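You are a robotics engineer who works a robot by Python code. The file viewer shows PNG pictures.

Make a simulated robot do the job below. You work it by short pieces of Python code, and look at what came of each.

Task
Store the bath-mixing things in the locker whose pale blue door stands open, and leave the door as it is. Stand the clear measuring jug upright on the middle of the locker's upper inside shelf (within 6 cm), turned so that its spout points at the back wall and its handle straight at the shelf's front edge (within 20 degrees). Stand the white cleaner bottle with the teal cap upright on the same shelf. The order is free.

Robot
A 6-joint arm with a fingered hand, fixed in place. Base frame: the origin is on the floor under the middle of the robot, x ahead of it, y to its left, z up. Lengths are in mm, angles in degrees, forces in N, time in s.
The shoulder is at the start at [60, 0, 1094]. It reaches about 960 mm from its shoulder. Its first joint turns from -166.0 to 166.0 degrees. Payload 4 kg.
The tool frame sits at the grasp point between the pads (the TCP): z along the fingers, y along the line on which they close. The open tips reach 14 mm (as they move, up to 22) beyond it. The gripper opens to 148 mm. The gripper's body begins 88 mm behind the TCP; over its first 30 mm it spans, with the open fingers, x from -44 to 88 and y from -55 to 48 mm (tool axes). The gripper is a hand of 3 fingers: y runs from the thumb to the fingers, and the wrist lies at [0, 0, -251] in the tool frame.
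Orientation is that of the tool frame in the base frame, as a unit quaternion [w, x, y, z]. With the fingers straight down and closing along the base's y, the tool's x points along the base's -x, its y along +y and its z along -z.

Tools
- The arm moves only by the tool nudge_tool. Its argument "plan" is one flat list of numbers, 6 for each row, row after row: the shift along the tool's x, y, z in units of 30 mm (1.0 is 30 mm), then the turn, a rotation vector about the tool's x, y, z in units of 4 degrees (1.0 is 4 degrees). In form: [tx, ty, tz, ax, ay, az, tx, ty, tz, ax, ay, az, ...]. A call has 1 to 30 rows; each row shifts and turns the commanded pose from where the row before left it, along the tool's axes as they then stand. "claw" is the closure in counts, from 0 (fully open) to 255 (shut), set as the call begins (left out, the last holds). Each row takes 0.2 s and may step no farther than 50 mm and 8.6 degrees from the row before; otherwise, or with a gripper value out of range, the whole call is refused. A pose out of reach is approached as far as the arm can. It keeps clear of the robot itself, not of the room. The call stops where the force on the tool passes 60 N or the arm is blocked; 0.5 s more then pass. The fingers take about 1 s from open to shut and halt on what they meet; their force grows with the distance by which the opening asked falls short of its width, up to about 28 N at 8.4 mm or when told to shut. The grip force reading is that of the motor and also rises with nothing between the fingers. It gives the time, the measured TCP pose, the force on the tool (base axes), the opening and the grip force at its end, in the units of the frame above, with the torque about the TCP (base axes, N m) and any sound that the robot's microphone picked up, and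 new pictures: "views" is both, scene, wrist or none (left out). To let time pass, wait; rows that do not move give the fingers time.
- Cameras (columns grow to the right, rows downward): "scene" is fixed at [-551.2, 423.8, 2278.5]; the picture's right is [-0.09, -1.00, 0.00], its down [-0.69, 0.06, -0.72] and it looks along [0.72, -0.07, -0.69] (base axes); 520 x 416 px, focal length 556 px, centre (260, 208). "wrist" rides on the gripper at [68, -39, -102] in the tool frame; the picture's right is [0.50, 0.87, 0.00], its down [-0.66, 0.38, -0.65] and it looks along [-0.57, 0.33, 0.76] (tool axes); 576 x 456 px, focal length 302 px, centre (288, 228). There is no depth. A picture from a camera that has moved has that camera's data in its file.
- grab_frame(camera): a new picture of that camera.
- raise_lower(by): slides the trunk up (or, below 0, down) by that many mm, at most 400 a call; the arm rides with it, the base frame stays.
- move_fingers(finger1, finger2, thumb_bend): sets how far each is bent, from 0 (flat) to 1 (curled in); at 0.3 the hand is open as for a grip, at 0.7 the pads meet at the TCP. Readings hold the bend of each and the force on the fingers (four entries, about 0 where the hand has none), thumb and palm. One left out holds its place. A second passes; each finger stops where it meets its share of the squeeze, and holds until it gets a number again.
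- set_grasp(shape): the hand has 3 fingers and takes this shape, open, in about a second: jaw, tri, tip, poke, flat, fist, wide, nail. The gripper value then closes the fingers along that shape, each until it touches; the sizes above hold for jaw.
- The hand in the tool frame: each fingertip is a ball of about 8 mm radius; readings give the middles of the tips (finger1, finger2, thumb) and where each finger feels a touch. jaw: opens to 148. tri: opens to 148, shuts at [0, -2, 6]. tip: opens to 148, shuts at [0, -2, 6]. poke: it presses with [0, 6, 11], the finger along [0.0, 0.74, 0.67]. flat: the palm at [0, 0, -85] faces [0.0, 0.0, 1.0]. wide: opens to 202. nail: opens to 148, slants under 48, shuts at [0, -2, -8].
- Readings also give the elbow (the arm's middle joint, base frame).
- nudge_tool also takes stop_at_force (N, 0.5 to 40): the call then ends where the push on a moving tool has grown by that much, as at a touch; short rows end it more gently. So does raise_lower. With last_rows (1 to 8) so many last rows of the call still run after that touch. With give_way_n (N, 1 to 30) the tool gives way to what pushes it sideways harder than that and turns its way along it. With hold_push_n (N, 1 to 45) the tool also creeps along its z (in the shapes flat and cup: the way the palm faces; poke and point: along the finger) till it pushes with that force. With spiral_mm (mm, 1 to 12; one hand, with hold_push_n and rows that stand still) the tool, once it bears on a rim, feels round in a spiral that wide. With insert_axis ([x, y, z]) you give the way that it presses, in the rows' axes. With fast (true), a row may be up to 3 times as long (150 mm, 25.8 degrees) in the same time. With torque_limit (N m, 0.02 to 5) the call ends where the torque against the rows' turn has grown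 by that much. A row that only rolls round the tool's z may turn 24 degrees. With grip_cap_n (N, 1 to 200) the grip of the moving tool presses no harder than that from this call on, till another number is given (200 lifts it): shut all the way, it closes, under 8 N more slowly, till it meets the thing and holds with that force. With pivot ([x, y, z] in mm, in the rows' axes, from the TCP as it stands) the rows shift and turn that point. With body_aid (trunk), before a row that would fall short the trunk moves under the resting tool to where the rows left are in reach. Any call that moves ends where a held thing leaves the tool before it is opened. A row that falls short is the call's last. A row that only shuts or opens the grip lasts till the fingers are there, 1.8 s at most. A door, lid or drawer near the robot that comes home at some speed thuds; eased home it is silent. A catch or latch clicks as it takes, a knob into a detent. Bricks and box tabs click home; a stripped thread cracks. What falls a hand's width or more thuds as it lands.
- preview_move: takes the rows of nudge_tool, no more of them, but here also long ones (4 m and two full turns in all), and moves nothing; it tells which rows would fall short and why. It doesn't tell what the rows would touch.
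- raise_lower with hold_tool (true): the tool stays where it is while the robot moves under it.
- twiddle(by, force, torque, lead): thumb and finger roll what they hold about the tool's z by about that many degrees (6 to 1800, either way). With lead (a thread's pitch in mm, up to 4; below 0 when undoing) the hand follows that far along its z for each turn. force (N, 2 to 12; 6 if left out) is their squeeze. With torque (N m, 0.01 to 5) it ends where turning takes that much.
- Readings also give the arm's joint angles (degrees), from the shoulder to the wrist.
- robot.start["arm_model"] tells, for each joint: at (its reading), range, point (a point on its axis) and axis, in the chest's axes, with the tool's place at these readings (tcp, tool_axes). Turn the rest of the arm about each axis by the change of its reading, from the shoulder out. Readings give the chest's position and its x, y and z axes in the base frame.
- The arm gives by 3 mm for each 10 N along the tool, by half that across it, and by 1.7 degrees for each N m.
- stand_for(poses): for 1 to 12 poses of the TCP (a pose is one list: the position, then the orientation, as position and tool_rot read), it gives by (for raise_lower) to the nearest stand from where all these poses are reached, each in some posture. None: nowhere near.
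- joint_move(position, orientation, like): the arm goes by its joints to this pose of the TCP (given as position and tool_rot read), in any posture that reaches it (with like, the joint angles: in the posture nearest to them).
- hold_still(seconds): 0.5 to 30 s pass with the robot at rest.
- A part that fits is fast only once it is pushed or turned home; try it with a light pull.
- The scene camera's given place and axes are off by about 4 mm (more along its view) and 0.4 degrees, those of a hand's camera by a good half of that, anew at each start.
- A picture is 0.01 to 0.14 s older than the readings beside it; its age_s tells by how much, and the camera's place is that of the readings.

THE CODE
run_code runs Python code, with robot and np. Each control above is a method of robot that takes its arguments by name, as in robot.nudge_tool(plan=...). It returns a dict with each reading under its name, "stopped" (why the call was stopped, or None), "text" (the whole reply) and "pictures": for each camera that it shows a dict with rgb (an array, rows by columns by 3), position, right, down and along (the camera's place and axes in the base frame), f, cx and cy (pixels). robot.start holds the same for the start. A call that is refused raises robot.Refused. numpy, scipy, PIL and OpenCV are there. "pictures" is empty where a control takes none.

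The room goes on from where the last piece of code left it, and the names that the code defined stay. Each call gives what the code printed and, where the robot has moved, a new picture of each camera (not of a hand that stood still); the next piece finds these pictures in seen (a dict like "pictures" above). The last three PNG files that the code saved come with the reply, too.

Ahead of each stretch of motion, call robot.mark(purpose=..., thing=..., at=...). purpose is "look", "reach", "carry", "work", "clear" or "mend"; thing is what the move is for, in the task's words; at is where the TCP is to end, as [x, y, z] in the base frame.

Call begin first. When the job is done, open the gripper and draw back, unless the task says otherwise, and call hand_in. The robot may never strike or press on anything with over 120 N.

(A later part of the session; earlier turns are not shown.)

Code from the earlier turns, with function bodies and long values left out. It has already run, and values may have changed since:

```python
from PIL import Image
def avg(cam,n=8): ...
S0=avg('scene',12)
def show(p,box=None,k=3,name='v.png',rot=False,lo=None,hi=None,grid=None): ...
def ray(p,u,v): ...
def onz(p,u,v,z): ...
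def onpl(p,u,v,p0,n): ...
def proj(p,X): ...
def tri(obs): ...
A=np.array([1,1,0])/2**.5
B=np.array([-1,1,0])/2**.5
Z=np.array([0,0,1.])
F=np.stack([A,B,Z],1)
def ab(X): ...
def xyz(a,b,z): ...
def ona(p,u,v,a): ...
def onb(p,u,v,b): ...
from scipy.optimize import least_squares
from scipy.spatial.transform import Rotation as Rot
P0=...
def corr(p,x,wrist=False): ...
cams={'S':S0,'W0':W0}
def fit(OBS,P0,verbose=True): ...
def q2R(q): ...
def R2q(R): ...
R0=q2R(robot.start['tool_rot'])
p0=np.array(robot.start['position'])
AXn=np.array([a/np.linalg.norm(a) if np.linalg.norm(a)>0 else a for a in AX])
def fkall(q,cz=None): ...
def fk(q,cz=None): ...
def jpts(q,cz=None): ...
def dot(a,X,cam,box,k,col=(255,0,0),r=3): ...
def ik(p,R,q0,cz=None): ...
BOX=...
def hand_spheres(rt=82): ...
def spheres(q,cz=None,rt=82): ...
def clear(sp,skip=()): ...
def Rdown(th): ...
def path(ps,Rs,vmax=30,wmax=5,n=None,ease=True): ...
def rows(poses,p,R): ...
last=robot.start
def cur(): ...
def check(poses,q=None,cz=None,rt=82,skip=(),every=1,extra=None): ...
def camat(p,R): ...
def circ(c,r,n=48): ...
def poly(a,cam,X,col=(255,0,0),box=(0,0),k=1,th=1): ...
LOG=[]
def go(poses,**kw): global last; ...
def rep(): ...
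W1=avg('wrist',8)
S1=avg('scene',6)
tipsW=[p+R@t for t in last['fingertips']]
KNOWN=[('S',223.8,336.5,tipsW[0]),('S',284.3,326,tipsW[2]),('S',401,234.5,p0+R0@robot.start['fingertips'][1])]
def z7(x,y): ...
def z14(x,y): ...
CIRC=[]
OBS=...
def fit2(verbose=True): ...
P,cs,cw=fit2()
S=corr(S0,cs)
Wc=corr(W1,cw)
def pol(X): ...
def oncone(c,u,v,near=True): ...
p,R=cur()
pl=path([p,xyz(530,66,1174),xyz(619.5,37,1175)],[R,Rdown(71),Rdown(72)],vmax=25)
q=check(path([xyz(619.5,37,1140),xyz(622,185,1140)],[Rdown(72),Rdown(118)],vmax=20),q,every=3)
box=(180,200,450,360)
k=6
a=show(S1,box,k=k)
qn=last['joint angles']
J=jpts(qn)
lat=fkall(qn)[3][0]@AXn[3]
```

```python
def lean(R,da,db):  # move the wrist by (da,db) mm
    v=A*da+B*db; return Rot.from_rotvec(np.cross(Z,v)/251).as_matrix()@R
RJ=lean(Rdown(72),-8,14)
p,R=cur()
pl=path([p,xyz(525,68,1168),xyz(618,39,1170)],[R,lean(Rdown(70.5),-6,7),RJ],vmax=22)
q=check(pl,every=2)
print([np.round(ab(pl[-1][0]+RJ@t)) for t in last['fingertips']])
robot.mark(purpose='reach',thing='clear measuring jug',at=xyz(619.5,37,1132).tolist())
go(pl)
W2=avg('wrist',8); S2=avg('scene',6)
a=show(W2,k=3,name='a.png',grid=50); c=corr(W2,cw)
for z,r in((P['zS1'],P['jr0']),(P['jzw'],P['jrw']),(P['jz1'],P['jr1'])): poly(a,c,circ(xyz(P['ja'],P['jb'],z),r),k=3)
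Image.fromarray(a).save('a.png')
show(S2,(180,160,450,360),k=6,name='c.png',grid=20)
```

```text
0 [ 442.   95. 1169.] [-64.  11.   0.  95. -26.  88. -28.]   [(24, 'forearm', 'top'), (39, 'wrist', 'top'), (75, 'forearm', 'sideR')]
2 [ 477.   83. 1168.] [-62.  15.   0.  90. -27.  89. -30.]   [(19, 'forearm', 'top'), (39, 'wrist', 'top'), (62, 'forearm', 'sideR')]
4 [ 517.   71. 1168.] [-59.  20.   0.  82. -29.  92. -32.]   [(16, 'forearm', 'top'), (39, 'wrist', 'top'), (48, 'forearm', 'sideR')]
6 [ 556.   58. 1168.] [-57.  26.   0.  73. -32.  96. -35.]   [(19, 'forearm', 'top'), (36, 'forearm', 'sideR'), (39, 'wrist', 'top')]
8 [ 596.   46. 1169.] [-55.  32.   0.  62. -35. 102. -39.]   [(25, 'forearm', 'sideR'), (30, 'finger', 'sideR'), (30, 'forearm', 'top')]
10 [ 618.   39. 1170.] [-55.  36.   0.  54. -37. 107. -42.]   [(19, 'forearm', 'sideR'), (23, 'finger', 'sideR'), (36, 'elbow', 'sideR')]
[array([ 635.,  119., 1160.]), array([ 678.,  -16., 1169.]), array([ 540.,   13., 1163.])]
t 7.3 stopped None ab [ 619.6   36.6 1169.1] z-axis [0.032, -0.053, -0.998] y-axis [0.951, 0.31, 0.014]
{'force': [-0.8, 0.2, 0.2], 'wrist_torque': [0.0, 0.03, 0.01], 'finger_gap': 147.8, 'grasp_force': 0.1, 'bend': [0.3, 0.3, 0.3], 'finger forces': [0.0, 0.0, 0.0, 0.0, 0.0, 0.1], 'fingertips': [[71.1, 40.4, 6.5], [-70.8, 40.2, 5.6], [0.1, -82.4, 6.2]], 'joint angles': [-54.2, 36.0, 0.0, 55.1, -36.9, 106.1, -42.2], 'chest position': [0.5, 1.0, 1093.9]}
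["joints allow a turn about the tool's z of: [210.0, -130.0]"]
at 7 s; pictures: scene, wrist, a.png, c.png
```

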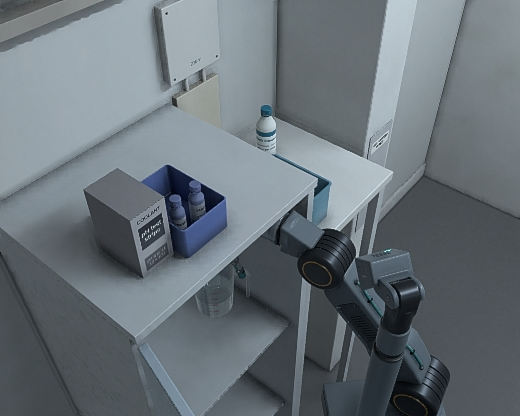

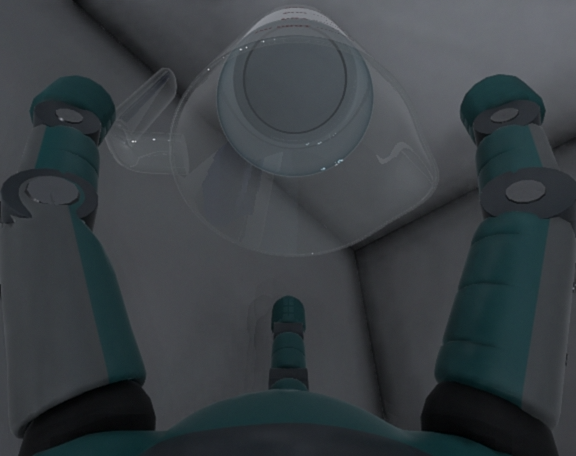

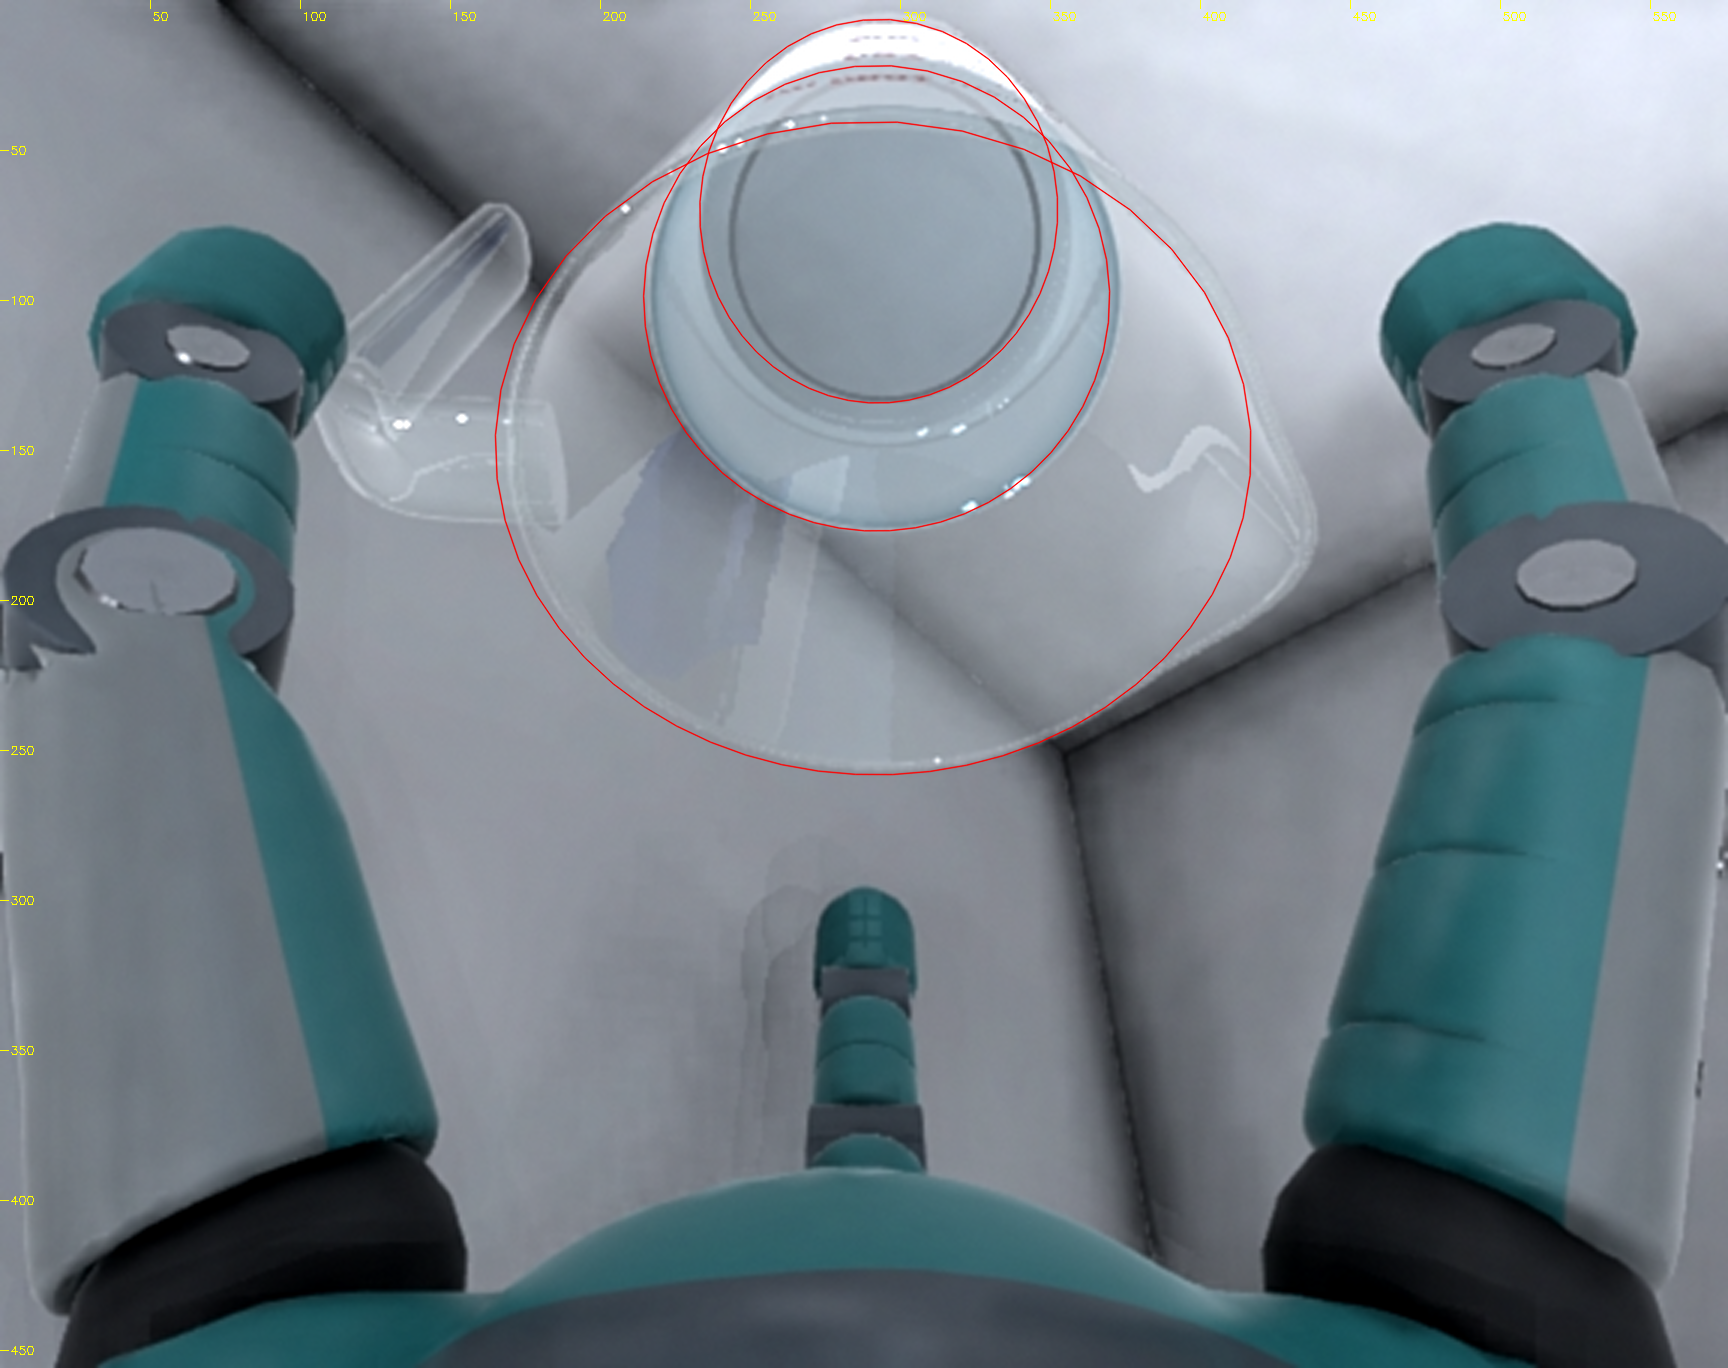

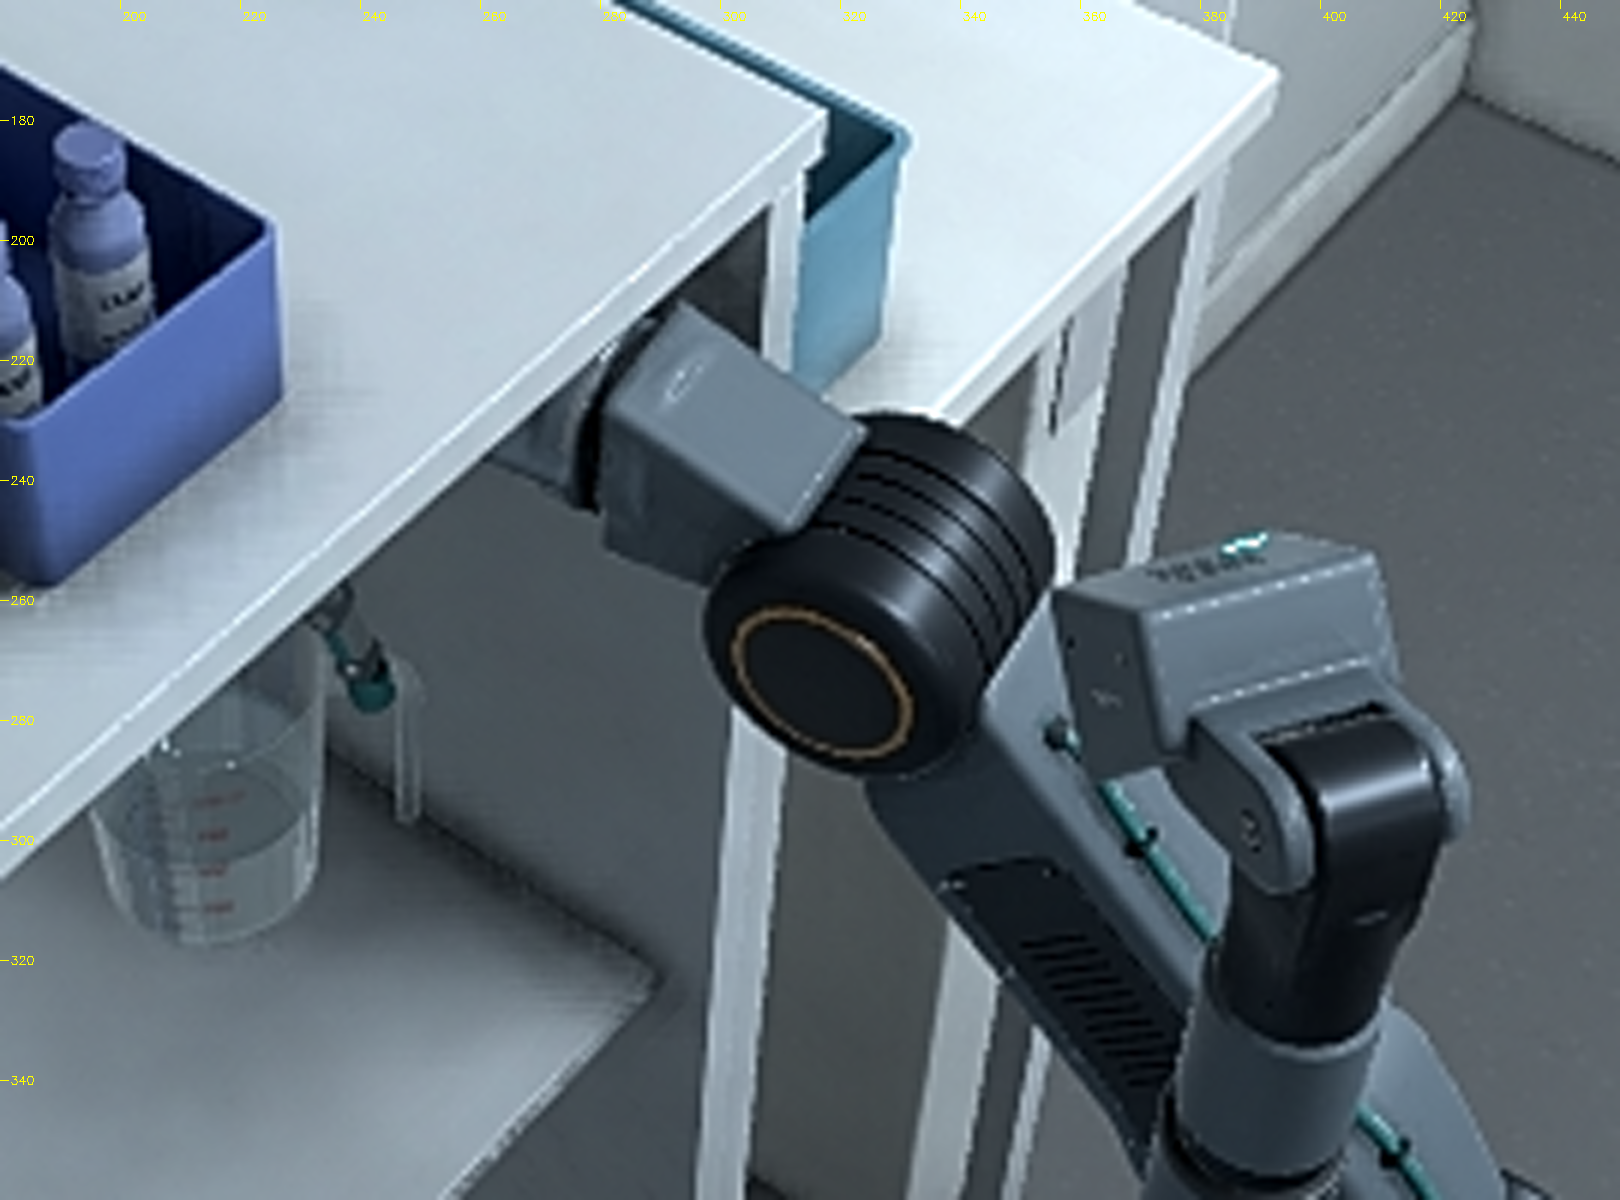

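```python
cams['W2']=W2
CIRC=[c for c in CIRC if not(c[0]=='W1' and c[5]=='jz1' and False)]
for x,y in((505,420),(520,340),(560,262),(625,198),(720,143),(880,106),(1000,118),(1100,160),(515,520),(570,625),(660,705),(760,752),(880,771),(980,760),(1090,720)): CIRC.append(('W2',x/3,y/3,'ja','jb','jz1','jr1'))
for x,y in((652,290),(680,410),(770,500),(880,530),(1000,495),(1090,400),(1120,290),(1095,185)): CIRC.append(('W2',x/3,y/3,'ja','jb','jzw','jrw'))
for x,y in((885,15),(800,38),(980,45)): CIRC.append(('W2',x/3,y/3,'ja','jb','zS1','jr0'))
OBS+=[('W2',1065/3,752/3,('aB','bRi','zS1')),('W2',1430/3,570/3,('aB',None,'zS1')),('W2',1720/3,420/3,('aB',None,'zS1')),('W2',1152/3,1250/3,('aB','bRi',None)),('W2',222/3,2/3,(None,'bRi','zS1')),('W2',450/3,208/3,(None,'bRi','zS1'))]
P,cs,cw=fit2(False)
S=corr(S0,cs); Wc=corr(W2,cw)
print('spout tip',pol(onz(Wc,1315/3,545/3,P['jz1'])))
for z in(1122,1128,1134): print('handle',z,pol(onz(Wc,540/3,460/3,z)),pol(onz(Wc,400/3,455/3,z)))
print(tri([(Wc,495/3,235/3),(corr(W1,cw),269.3,253),(S,247.8,295.5)]),pol(tri([(Wc,495/3,235/3),(corr(W1,cw),269.3,253),(S,247.8,295.5)])[0]))
p,R=cur(); print([pol(p+R@t) for t in last['fingertips']])
```

```text
yaw 0.1±0.1, af 391.0±1.6, bRi -49.4±2.0, bRo -70.8±2.0, bLo 438.9±2.2, H 1528.0±3.9, at 380.1±2.5, bTR -62.7±3.4, bTL 434.0±2.2, Hc 1507.2±4.0, aT 393.3±2.2, bTl -89.5±2.7, bTr -481.4±3.7, zT 1268.1±2.8, zTu 1241.6±2.7, aL 405.6±2.0, bl1 -472.7±1.9, bl2 -443.7±1.8, bl3 -118.5±2.8, bl4 -87.7±2.5, aP 509.9±2.7, bP -516.9±3.1, aS 421.6±1.8, zS1 993.7±3.0, zS2 534.6±4.4, aW 821.1±3.9, zb 77.3±9.1, ja 620.9±1.8, jb 36.1±2.0, jr0 49.0±0.4, jzw 1062.2±3.0, jrw 51.9±0.2, jz1 1139.8±2.9, jr1 59.9±0.2, aB 839.6±2.2, ha 556.7±7.2, hb -33.1±7.2, hz 1015.8±10.7, ha2 577.0±21.7, hb2 -57.0±21.8
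[0.28, -0.15, 0.15, 1.94, -2.59, -0.77] [0.09, 0.03, -0.08, -0.13, -1.36, 3.19]
spout tip (np.float64(222.5), np.float64(71.9), 1140)
handle 1122 (np.float64(45.1), np.float64(59.6), 1122) (np.float64(44.7), np.float64(84.3), 1122)
handle 1128 (np.float64(48.8), np.float64(57.4), 1128) (np.float64(47.3), np.float64(80.9), 1128)
handle 1134 (np.float64(52.7), np.float64(55.4), 1134) (np.float64(50.1), np.float64(77.8), 1134)
(array([ 406.7,  371.2, 1028.6]), [array([ 2. , -1.5]), array([0.1, 0.6]), array([ 0.5, -0.2])]) (np.float64(49.2), np.float64(93.6), 1029)
[(np.float64(190.8), np.float64(81.6), 1159), (np.float64(312.8), np.float64(80.3), 1168), (np.float64(72.4), np.float64(83.4), 1162)]
at 7 s; pictures: none, as the robot has not moved
```

```python
p,R=cur()
pl=path([p,xyz(620.3,36.6,1129)],[R,R],vmax=13)
go(pl,stop_at_force=8)
if last['stopped'] is None:
    last=robot.nudge_tool(plan=[0]*18,claw=255); LOG.append(last); rep()
W3=avg('wrist',4); show(W3,k=3,name='a.png',grid=50)
```

```text
t 9.6 stopped None ab [ 618.8   36.4 1129.6] z-axis [0.032, -0.053, -0.998] y-axis [0.951, 0.31, 0.014]
{'force': [-0.2, -0.3, 0.1], 'wrist_torque': [0.0, -0.01, 0.02], 'finger_gap': 147.8, 'grasp_force': 0.1, 'bend': [0.3, 0.3, 0.3], 'finger forces': [0.0, 0.1, 0.0, 0.0, 0.0, 0.1], 'fingertips': [[71.1, 40.4, 6.5], [-70.8, 40.2, 5.6], [0.1, -82.4, 6.2]], 'joint angles': [-54.1, 35.8, 0.0, 62.7, -32.5, 96.0, -37.3], 'chest position': [0.4, 0.9, 1093.9]}
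["joints allow a turn about the tool's z of: [210.0, -130.0]"]
t 12.2 stopped None ab [ 618.6   36.4 1129.4] z-axis [0.035, -0.054, -0.998] y-axis [0.951, 0.308, 0.017]
{'force': [-1.3, -0.6, 0.0], 'wrist_torque': [0.07, 0.02, 0.02], 'finger_gap': 112.7, 'grasp_force': 28.3, 'bend': [0.39, 0.41, 0.41], 'finger forces': [24.8, 25.1, 0.0, 0.1, 27.0, 0.1], 'fingertips': [[56.5, 33.3, 7.0], [-52.4, 30.7, 6.2], [0.1, -62.1, 7.6]], 'joint angles': [-54.1, 35.7, 0.0, 62.9, -32.2, 95.7, -37.2], 'chest position': [0.4, 0.8, 1093.9]}
['mean force: [-0.08, -0.14, -0.15]', 'touch: [[52.8, 31.3, 7.3], [-49.1, 28.7, 6.1], [-0.5, -57.0, 3.6]]', "joints allow a turn about the tool's z of: [210.0, -130.0]"]
at 12 s; pictures: scene, wrist, a.png
```

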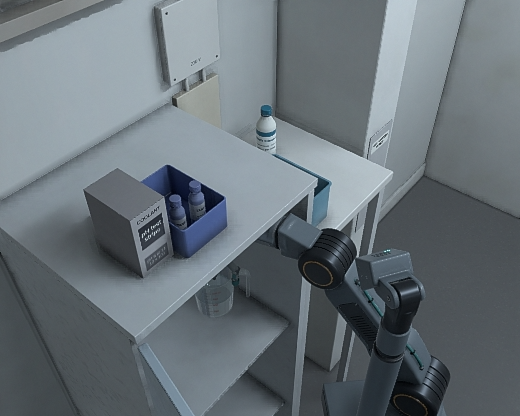

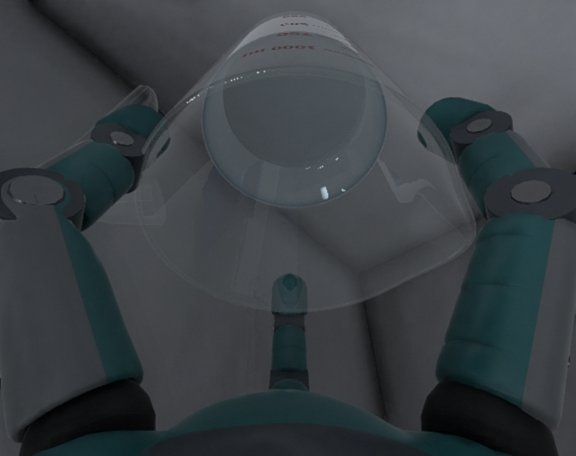

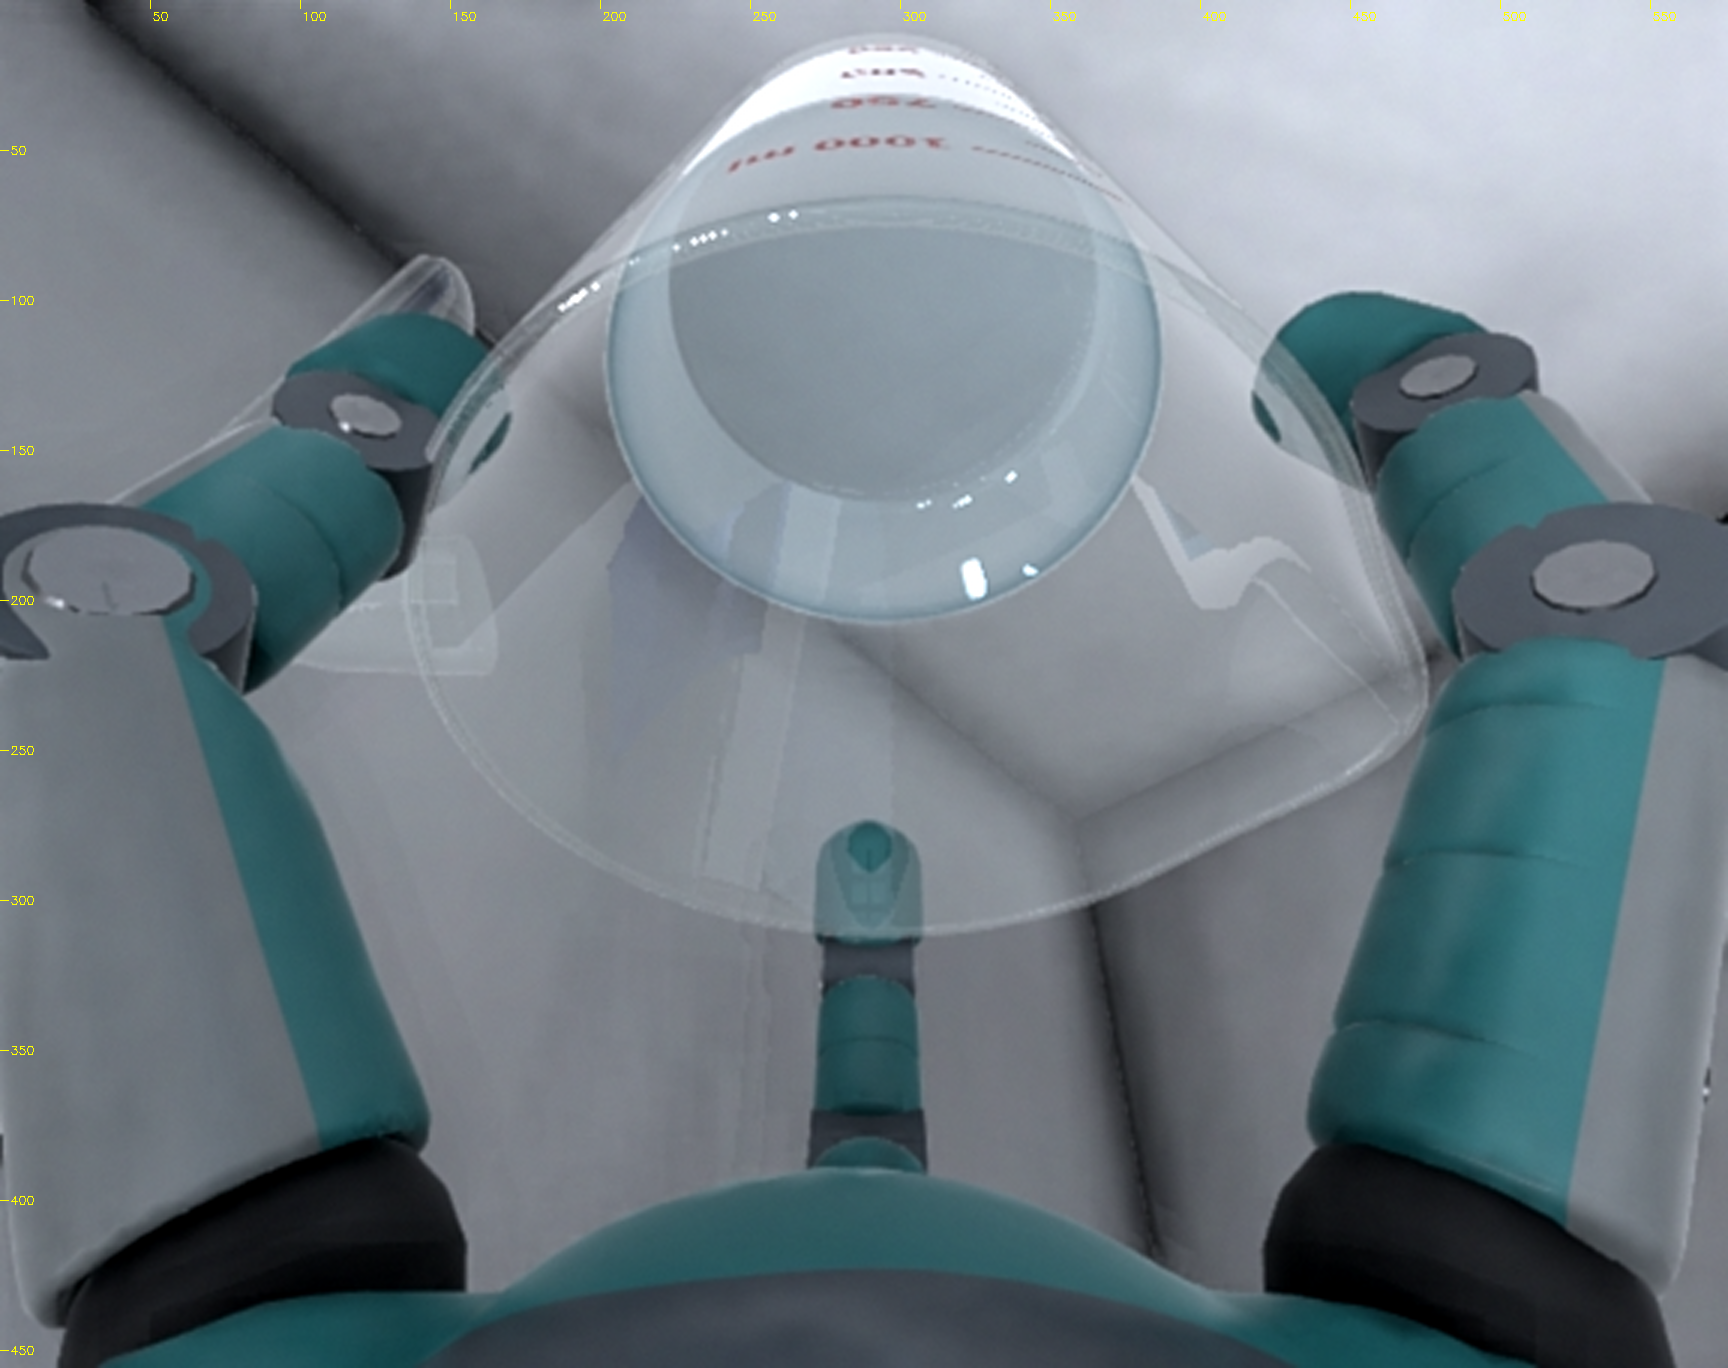

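```python
pg,Rg=cur()
def yawR(deg): return Rot.from_rotvec(-Z*np.radians(deg)).as_matrix()   # clockwise from above
TURN=45.5
pl=path([pg,pg+Z*13+B*4,xyz(620,70,1148),xyz(622,150,1146),xyz(622,183,1139)],[Rg,Rg,yawR(10)@Rg,yawR(37)@Rg,yawR(TURN)@Rg],vmax=13,wmax=3.5)
check(pl,every=2,rt=70)
print(robot.preview_move(plan=rows(pl,pg,Rg))['text'])
```

```text
0 [ 619.   37. 1135.] [-54.  36.   0.  62. -33.  97. -38.]   [(17, 'forearm', 'sideR'), (29, 'finger', 'sideR'), (37, 'elbow', 'sideR')]
2 [ 619.   48. 1145.] [-55.  36.   0.  59. -34. 100. -36.]   [(23, 'forearm', 'sideR'), (37, 'elbow', 'sideR'), (38, 'finger', 'sideR')]
4 [ 620.   69. 1148.] [-57.  38.   0.  55. -36. 104. -28.]   [(35, 'forearm', 'sideR'), (36, 'elbow', 'sideR'), (53, 'finger', 'sideR')]
6 [ 621.   88. 1148.] [-59.  40.   0.  53. -37. 106. -21.]   [(37, 'elbow', 'sideR'), (46, 'forearm', 'sideR'), (59, 'forearm', 'top')]
8 [ 621.  107. 1148.] [-61.  41.   0.  49. -39. 109. -14.]   [(40, 'elbow', 'sideR'), (56, 'forearm', 'sideR'), (60, 'wrist', 'top')]
10 [ 622.  126. 1147.] [-63.  43.   0.  46. -40. 112.  -7.]   [(44, 'elbow', 'sideR'), (61, 'wrist', 'top'), (65, 'forearm', 'sideR')]
12 [ 622.  147. 1146.] [-64.  45.   0.  41. -42. 116.  -1.]   [(50, 'elbow', 'sideR'), (62, 'wrist', 'top'), (69, 'forearm', 'top')]
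14 [ 622.  169. 1143.] [-66.  48.   0.  36. -44. 120.   4.]   [(59, 'elbow', 'sideR'), (65, 'wrist', 'top'), (72, 'forearm', 'top')]
16 [ 622.  183. 1139.] [-67.  50.   0.  33. -45. 122.   7.]   [(65, 'elbow', 'sideR'), (69, 'wrist', 'top'), (76, 'forearm', 'top')]
every row is in reach
fingertips at the last pose, as now bent (base frame): [[325.0, 633.0, 1129.0], [356.0, 528.0, 1137.0], [252.0, 550.0, 1131.0]]
at 12 s; pictures: scene, wrist
```

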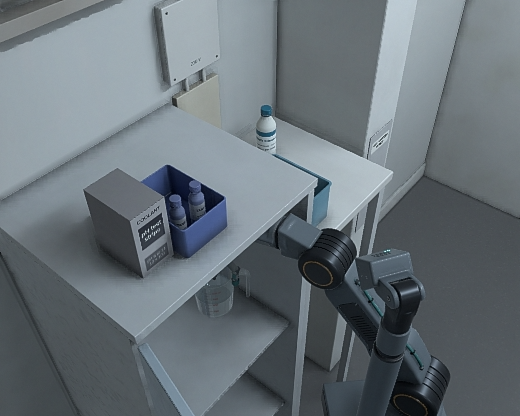

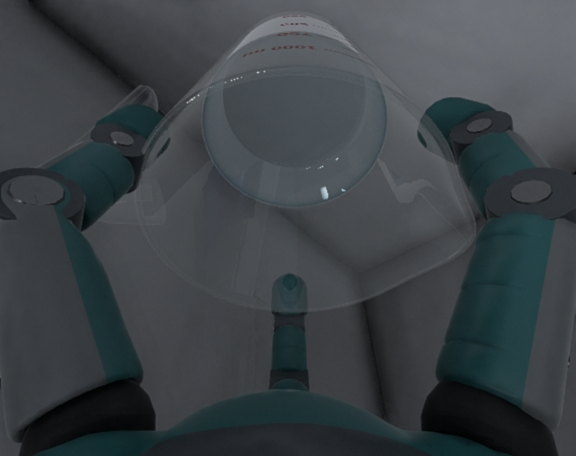

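```python
robot.mark(purpose='carry',thing='clear measuring jug',at=xyz(622,183,1129).tolist())
go(pl)
W4=avg('wrist',4); S4=avg('scene',4)
show(W4,k=3,name='a.png',grid=50)
show(S4,(110,230,310,400),k=7,name='b.png',grid=20)
```

```text
t 16.2 stopped None ab [ 622.7  183.2 1138.7] z-axis [-0.017, -0.063, -0.998] y-axis [0.887, -0.461, 0.015]
{'force': [-0.1, 0.8, -7.8], 'wrist_torque': [-0.01, -0.01, 0.04], 'finger_gap': 112.0, 'grasp_force': 28.0, 'bend': [0.38, 0.41, 0.41], 'finger forces': [26.0, 26.8, 0.1, 0.0, 25.6, 0.0], 'fingertips': [[57.1, 33.6, 7.3], [-52.4, 30.7, 6.2], [1.0, -60.5, 6.9]], 'joint angles': [-67.4, 50.3, 0.0, 32.7, -45.8, 123.2, 6.8], 'chest position': [-1.5, 2.0, 1093.3]}
['touch: [[53.1, 32.5, 7.5], [-49.3, 29.4, 5.8], [0.5, -56.8, 4.9]]', "joints allow a turn about the tool's z of: [160.0, -180.0]"]
at 16 s; pictures: scene, wrist, a.png, b.png
```

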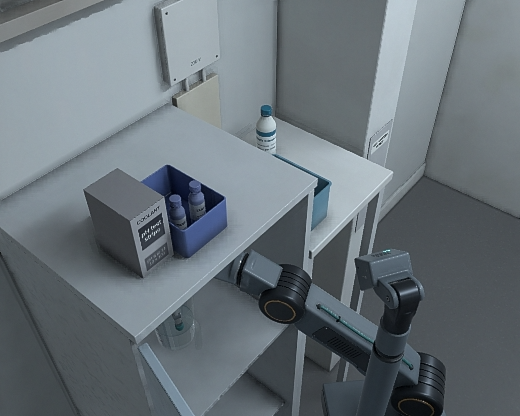

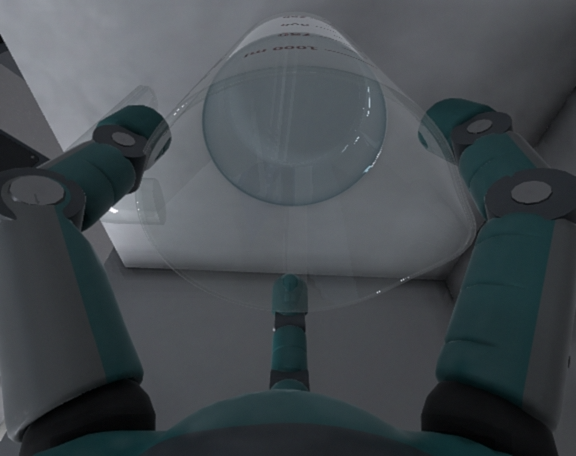

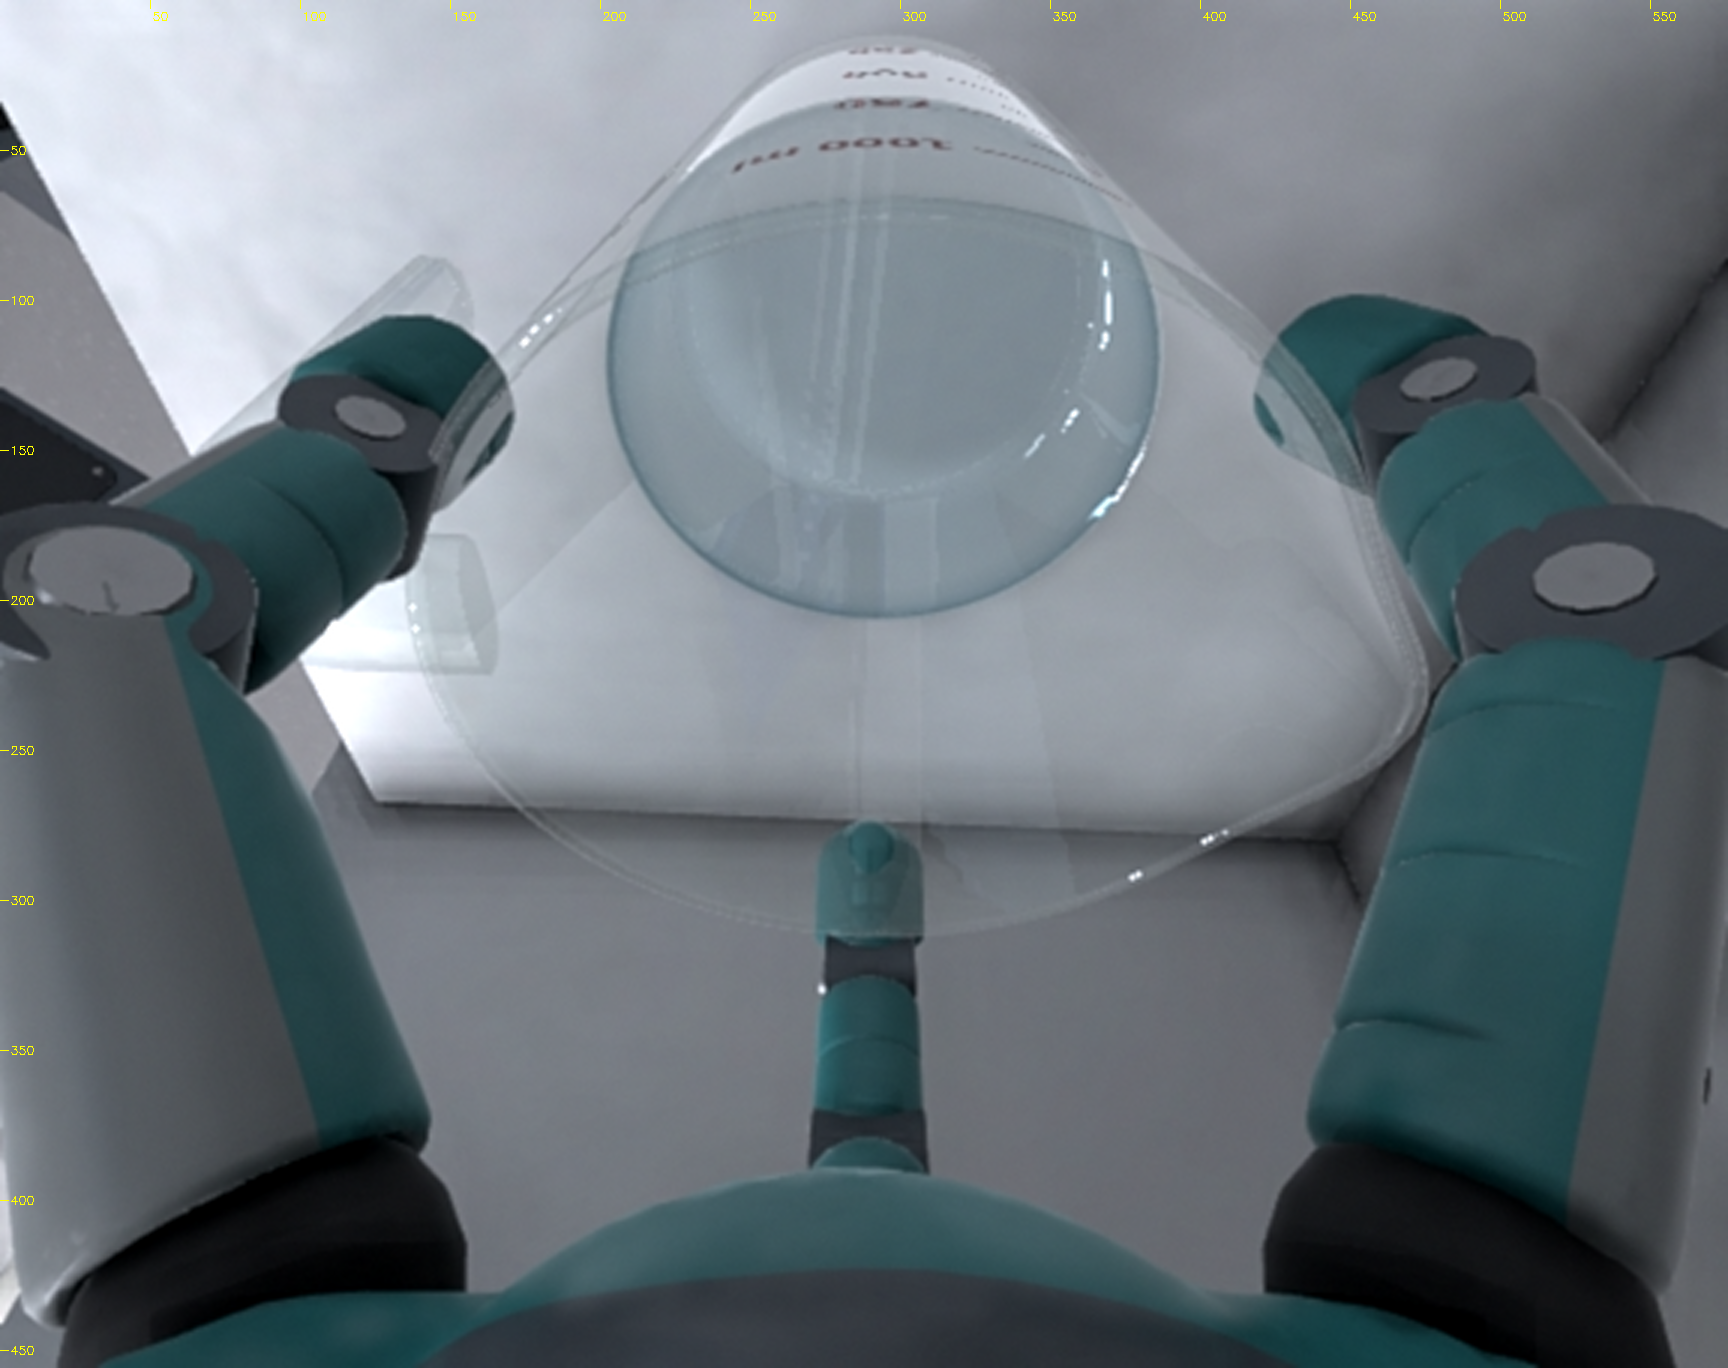

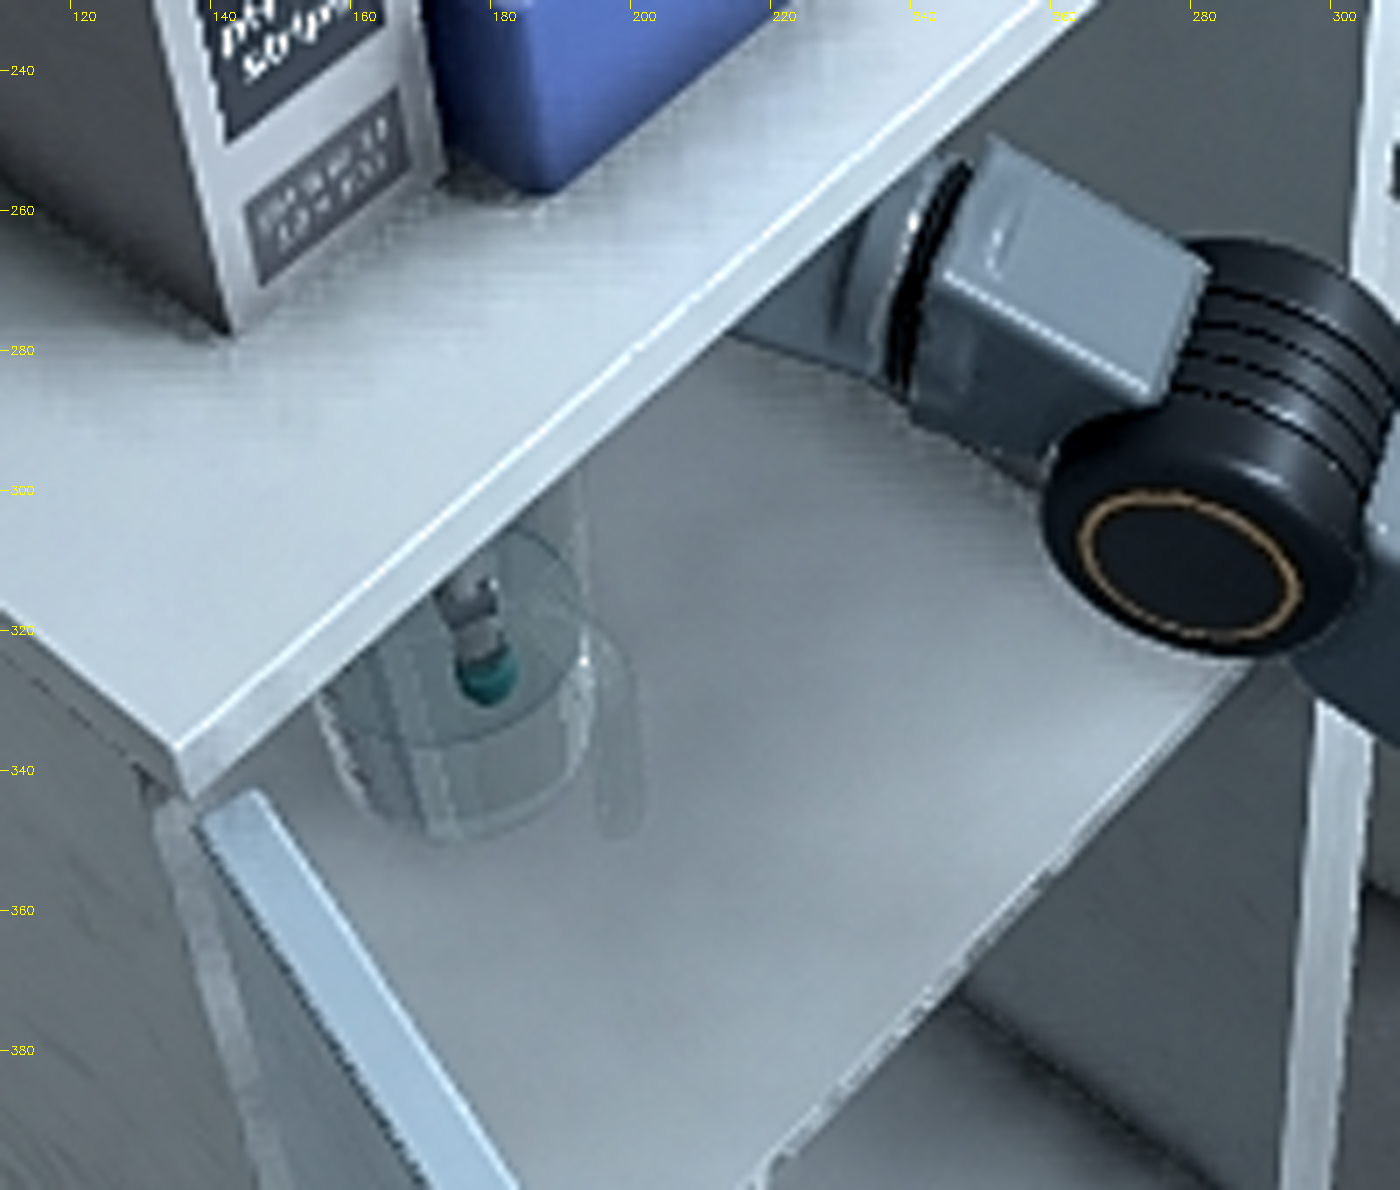

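```python
p,R=cur()
pl=[(p-Z*d,R) for d in (3,5.5,7.5,9,10.5,12,13.5,15)]
go(pl,stop_at_force=5)
```

```text
t 18.2 stopped stopped in row 8: the force on the tool changed by as much as was asked; the commanded pose now lies on the row's line, as far along as the tool got ab [ 623.9  183.9 1131.3] z-axis [-0.016, -0.065, -0.998] y-axis [0.886, -0.464, 0.016]
{'force': [-1.3, 0.1, -4.9], 'wrist_torque': [0.04, -0.05, -0.01], 'finger_gap': 111.9, 'grasp_force': 27.7, 'bend': [0.38, 0.41, 0.41], 'finger forces': [25.6, 27.4, 0.1, 0.0, 25.4, 0.1], 'fingertips': [[57.1, 33.6, 7.3], [-52.4, 30.7, 6.2], [0.2, -60.4, 6.2]], 'joint angles': [-67.4, 49.7, 0.0, 35.7, -43.6, 119.5, 9.1], 'chest position': [-1.5, 1.9, 1093.2]}
['touch: [[53.5, 31.7, 6.0], [-48.7, 29.2, 5.5], [0.5, -57.0, 4.0]]', "joints allow a turn about the tool's z of: [160.0, -180.0]", "stopped in row 8: the force on the tool changed by as much as was asked; the commanded pose now lies on the row's line, as far along as the tool got"]
at 18 s; pictures: scene, wrist
```

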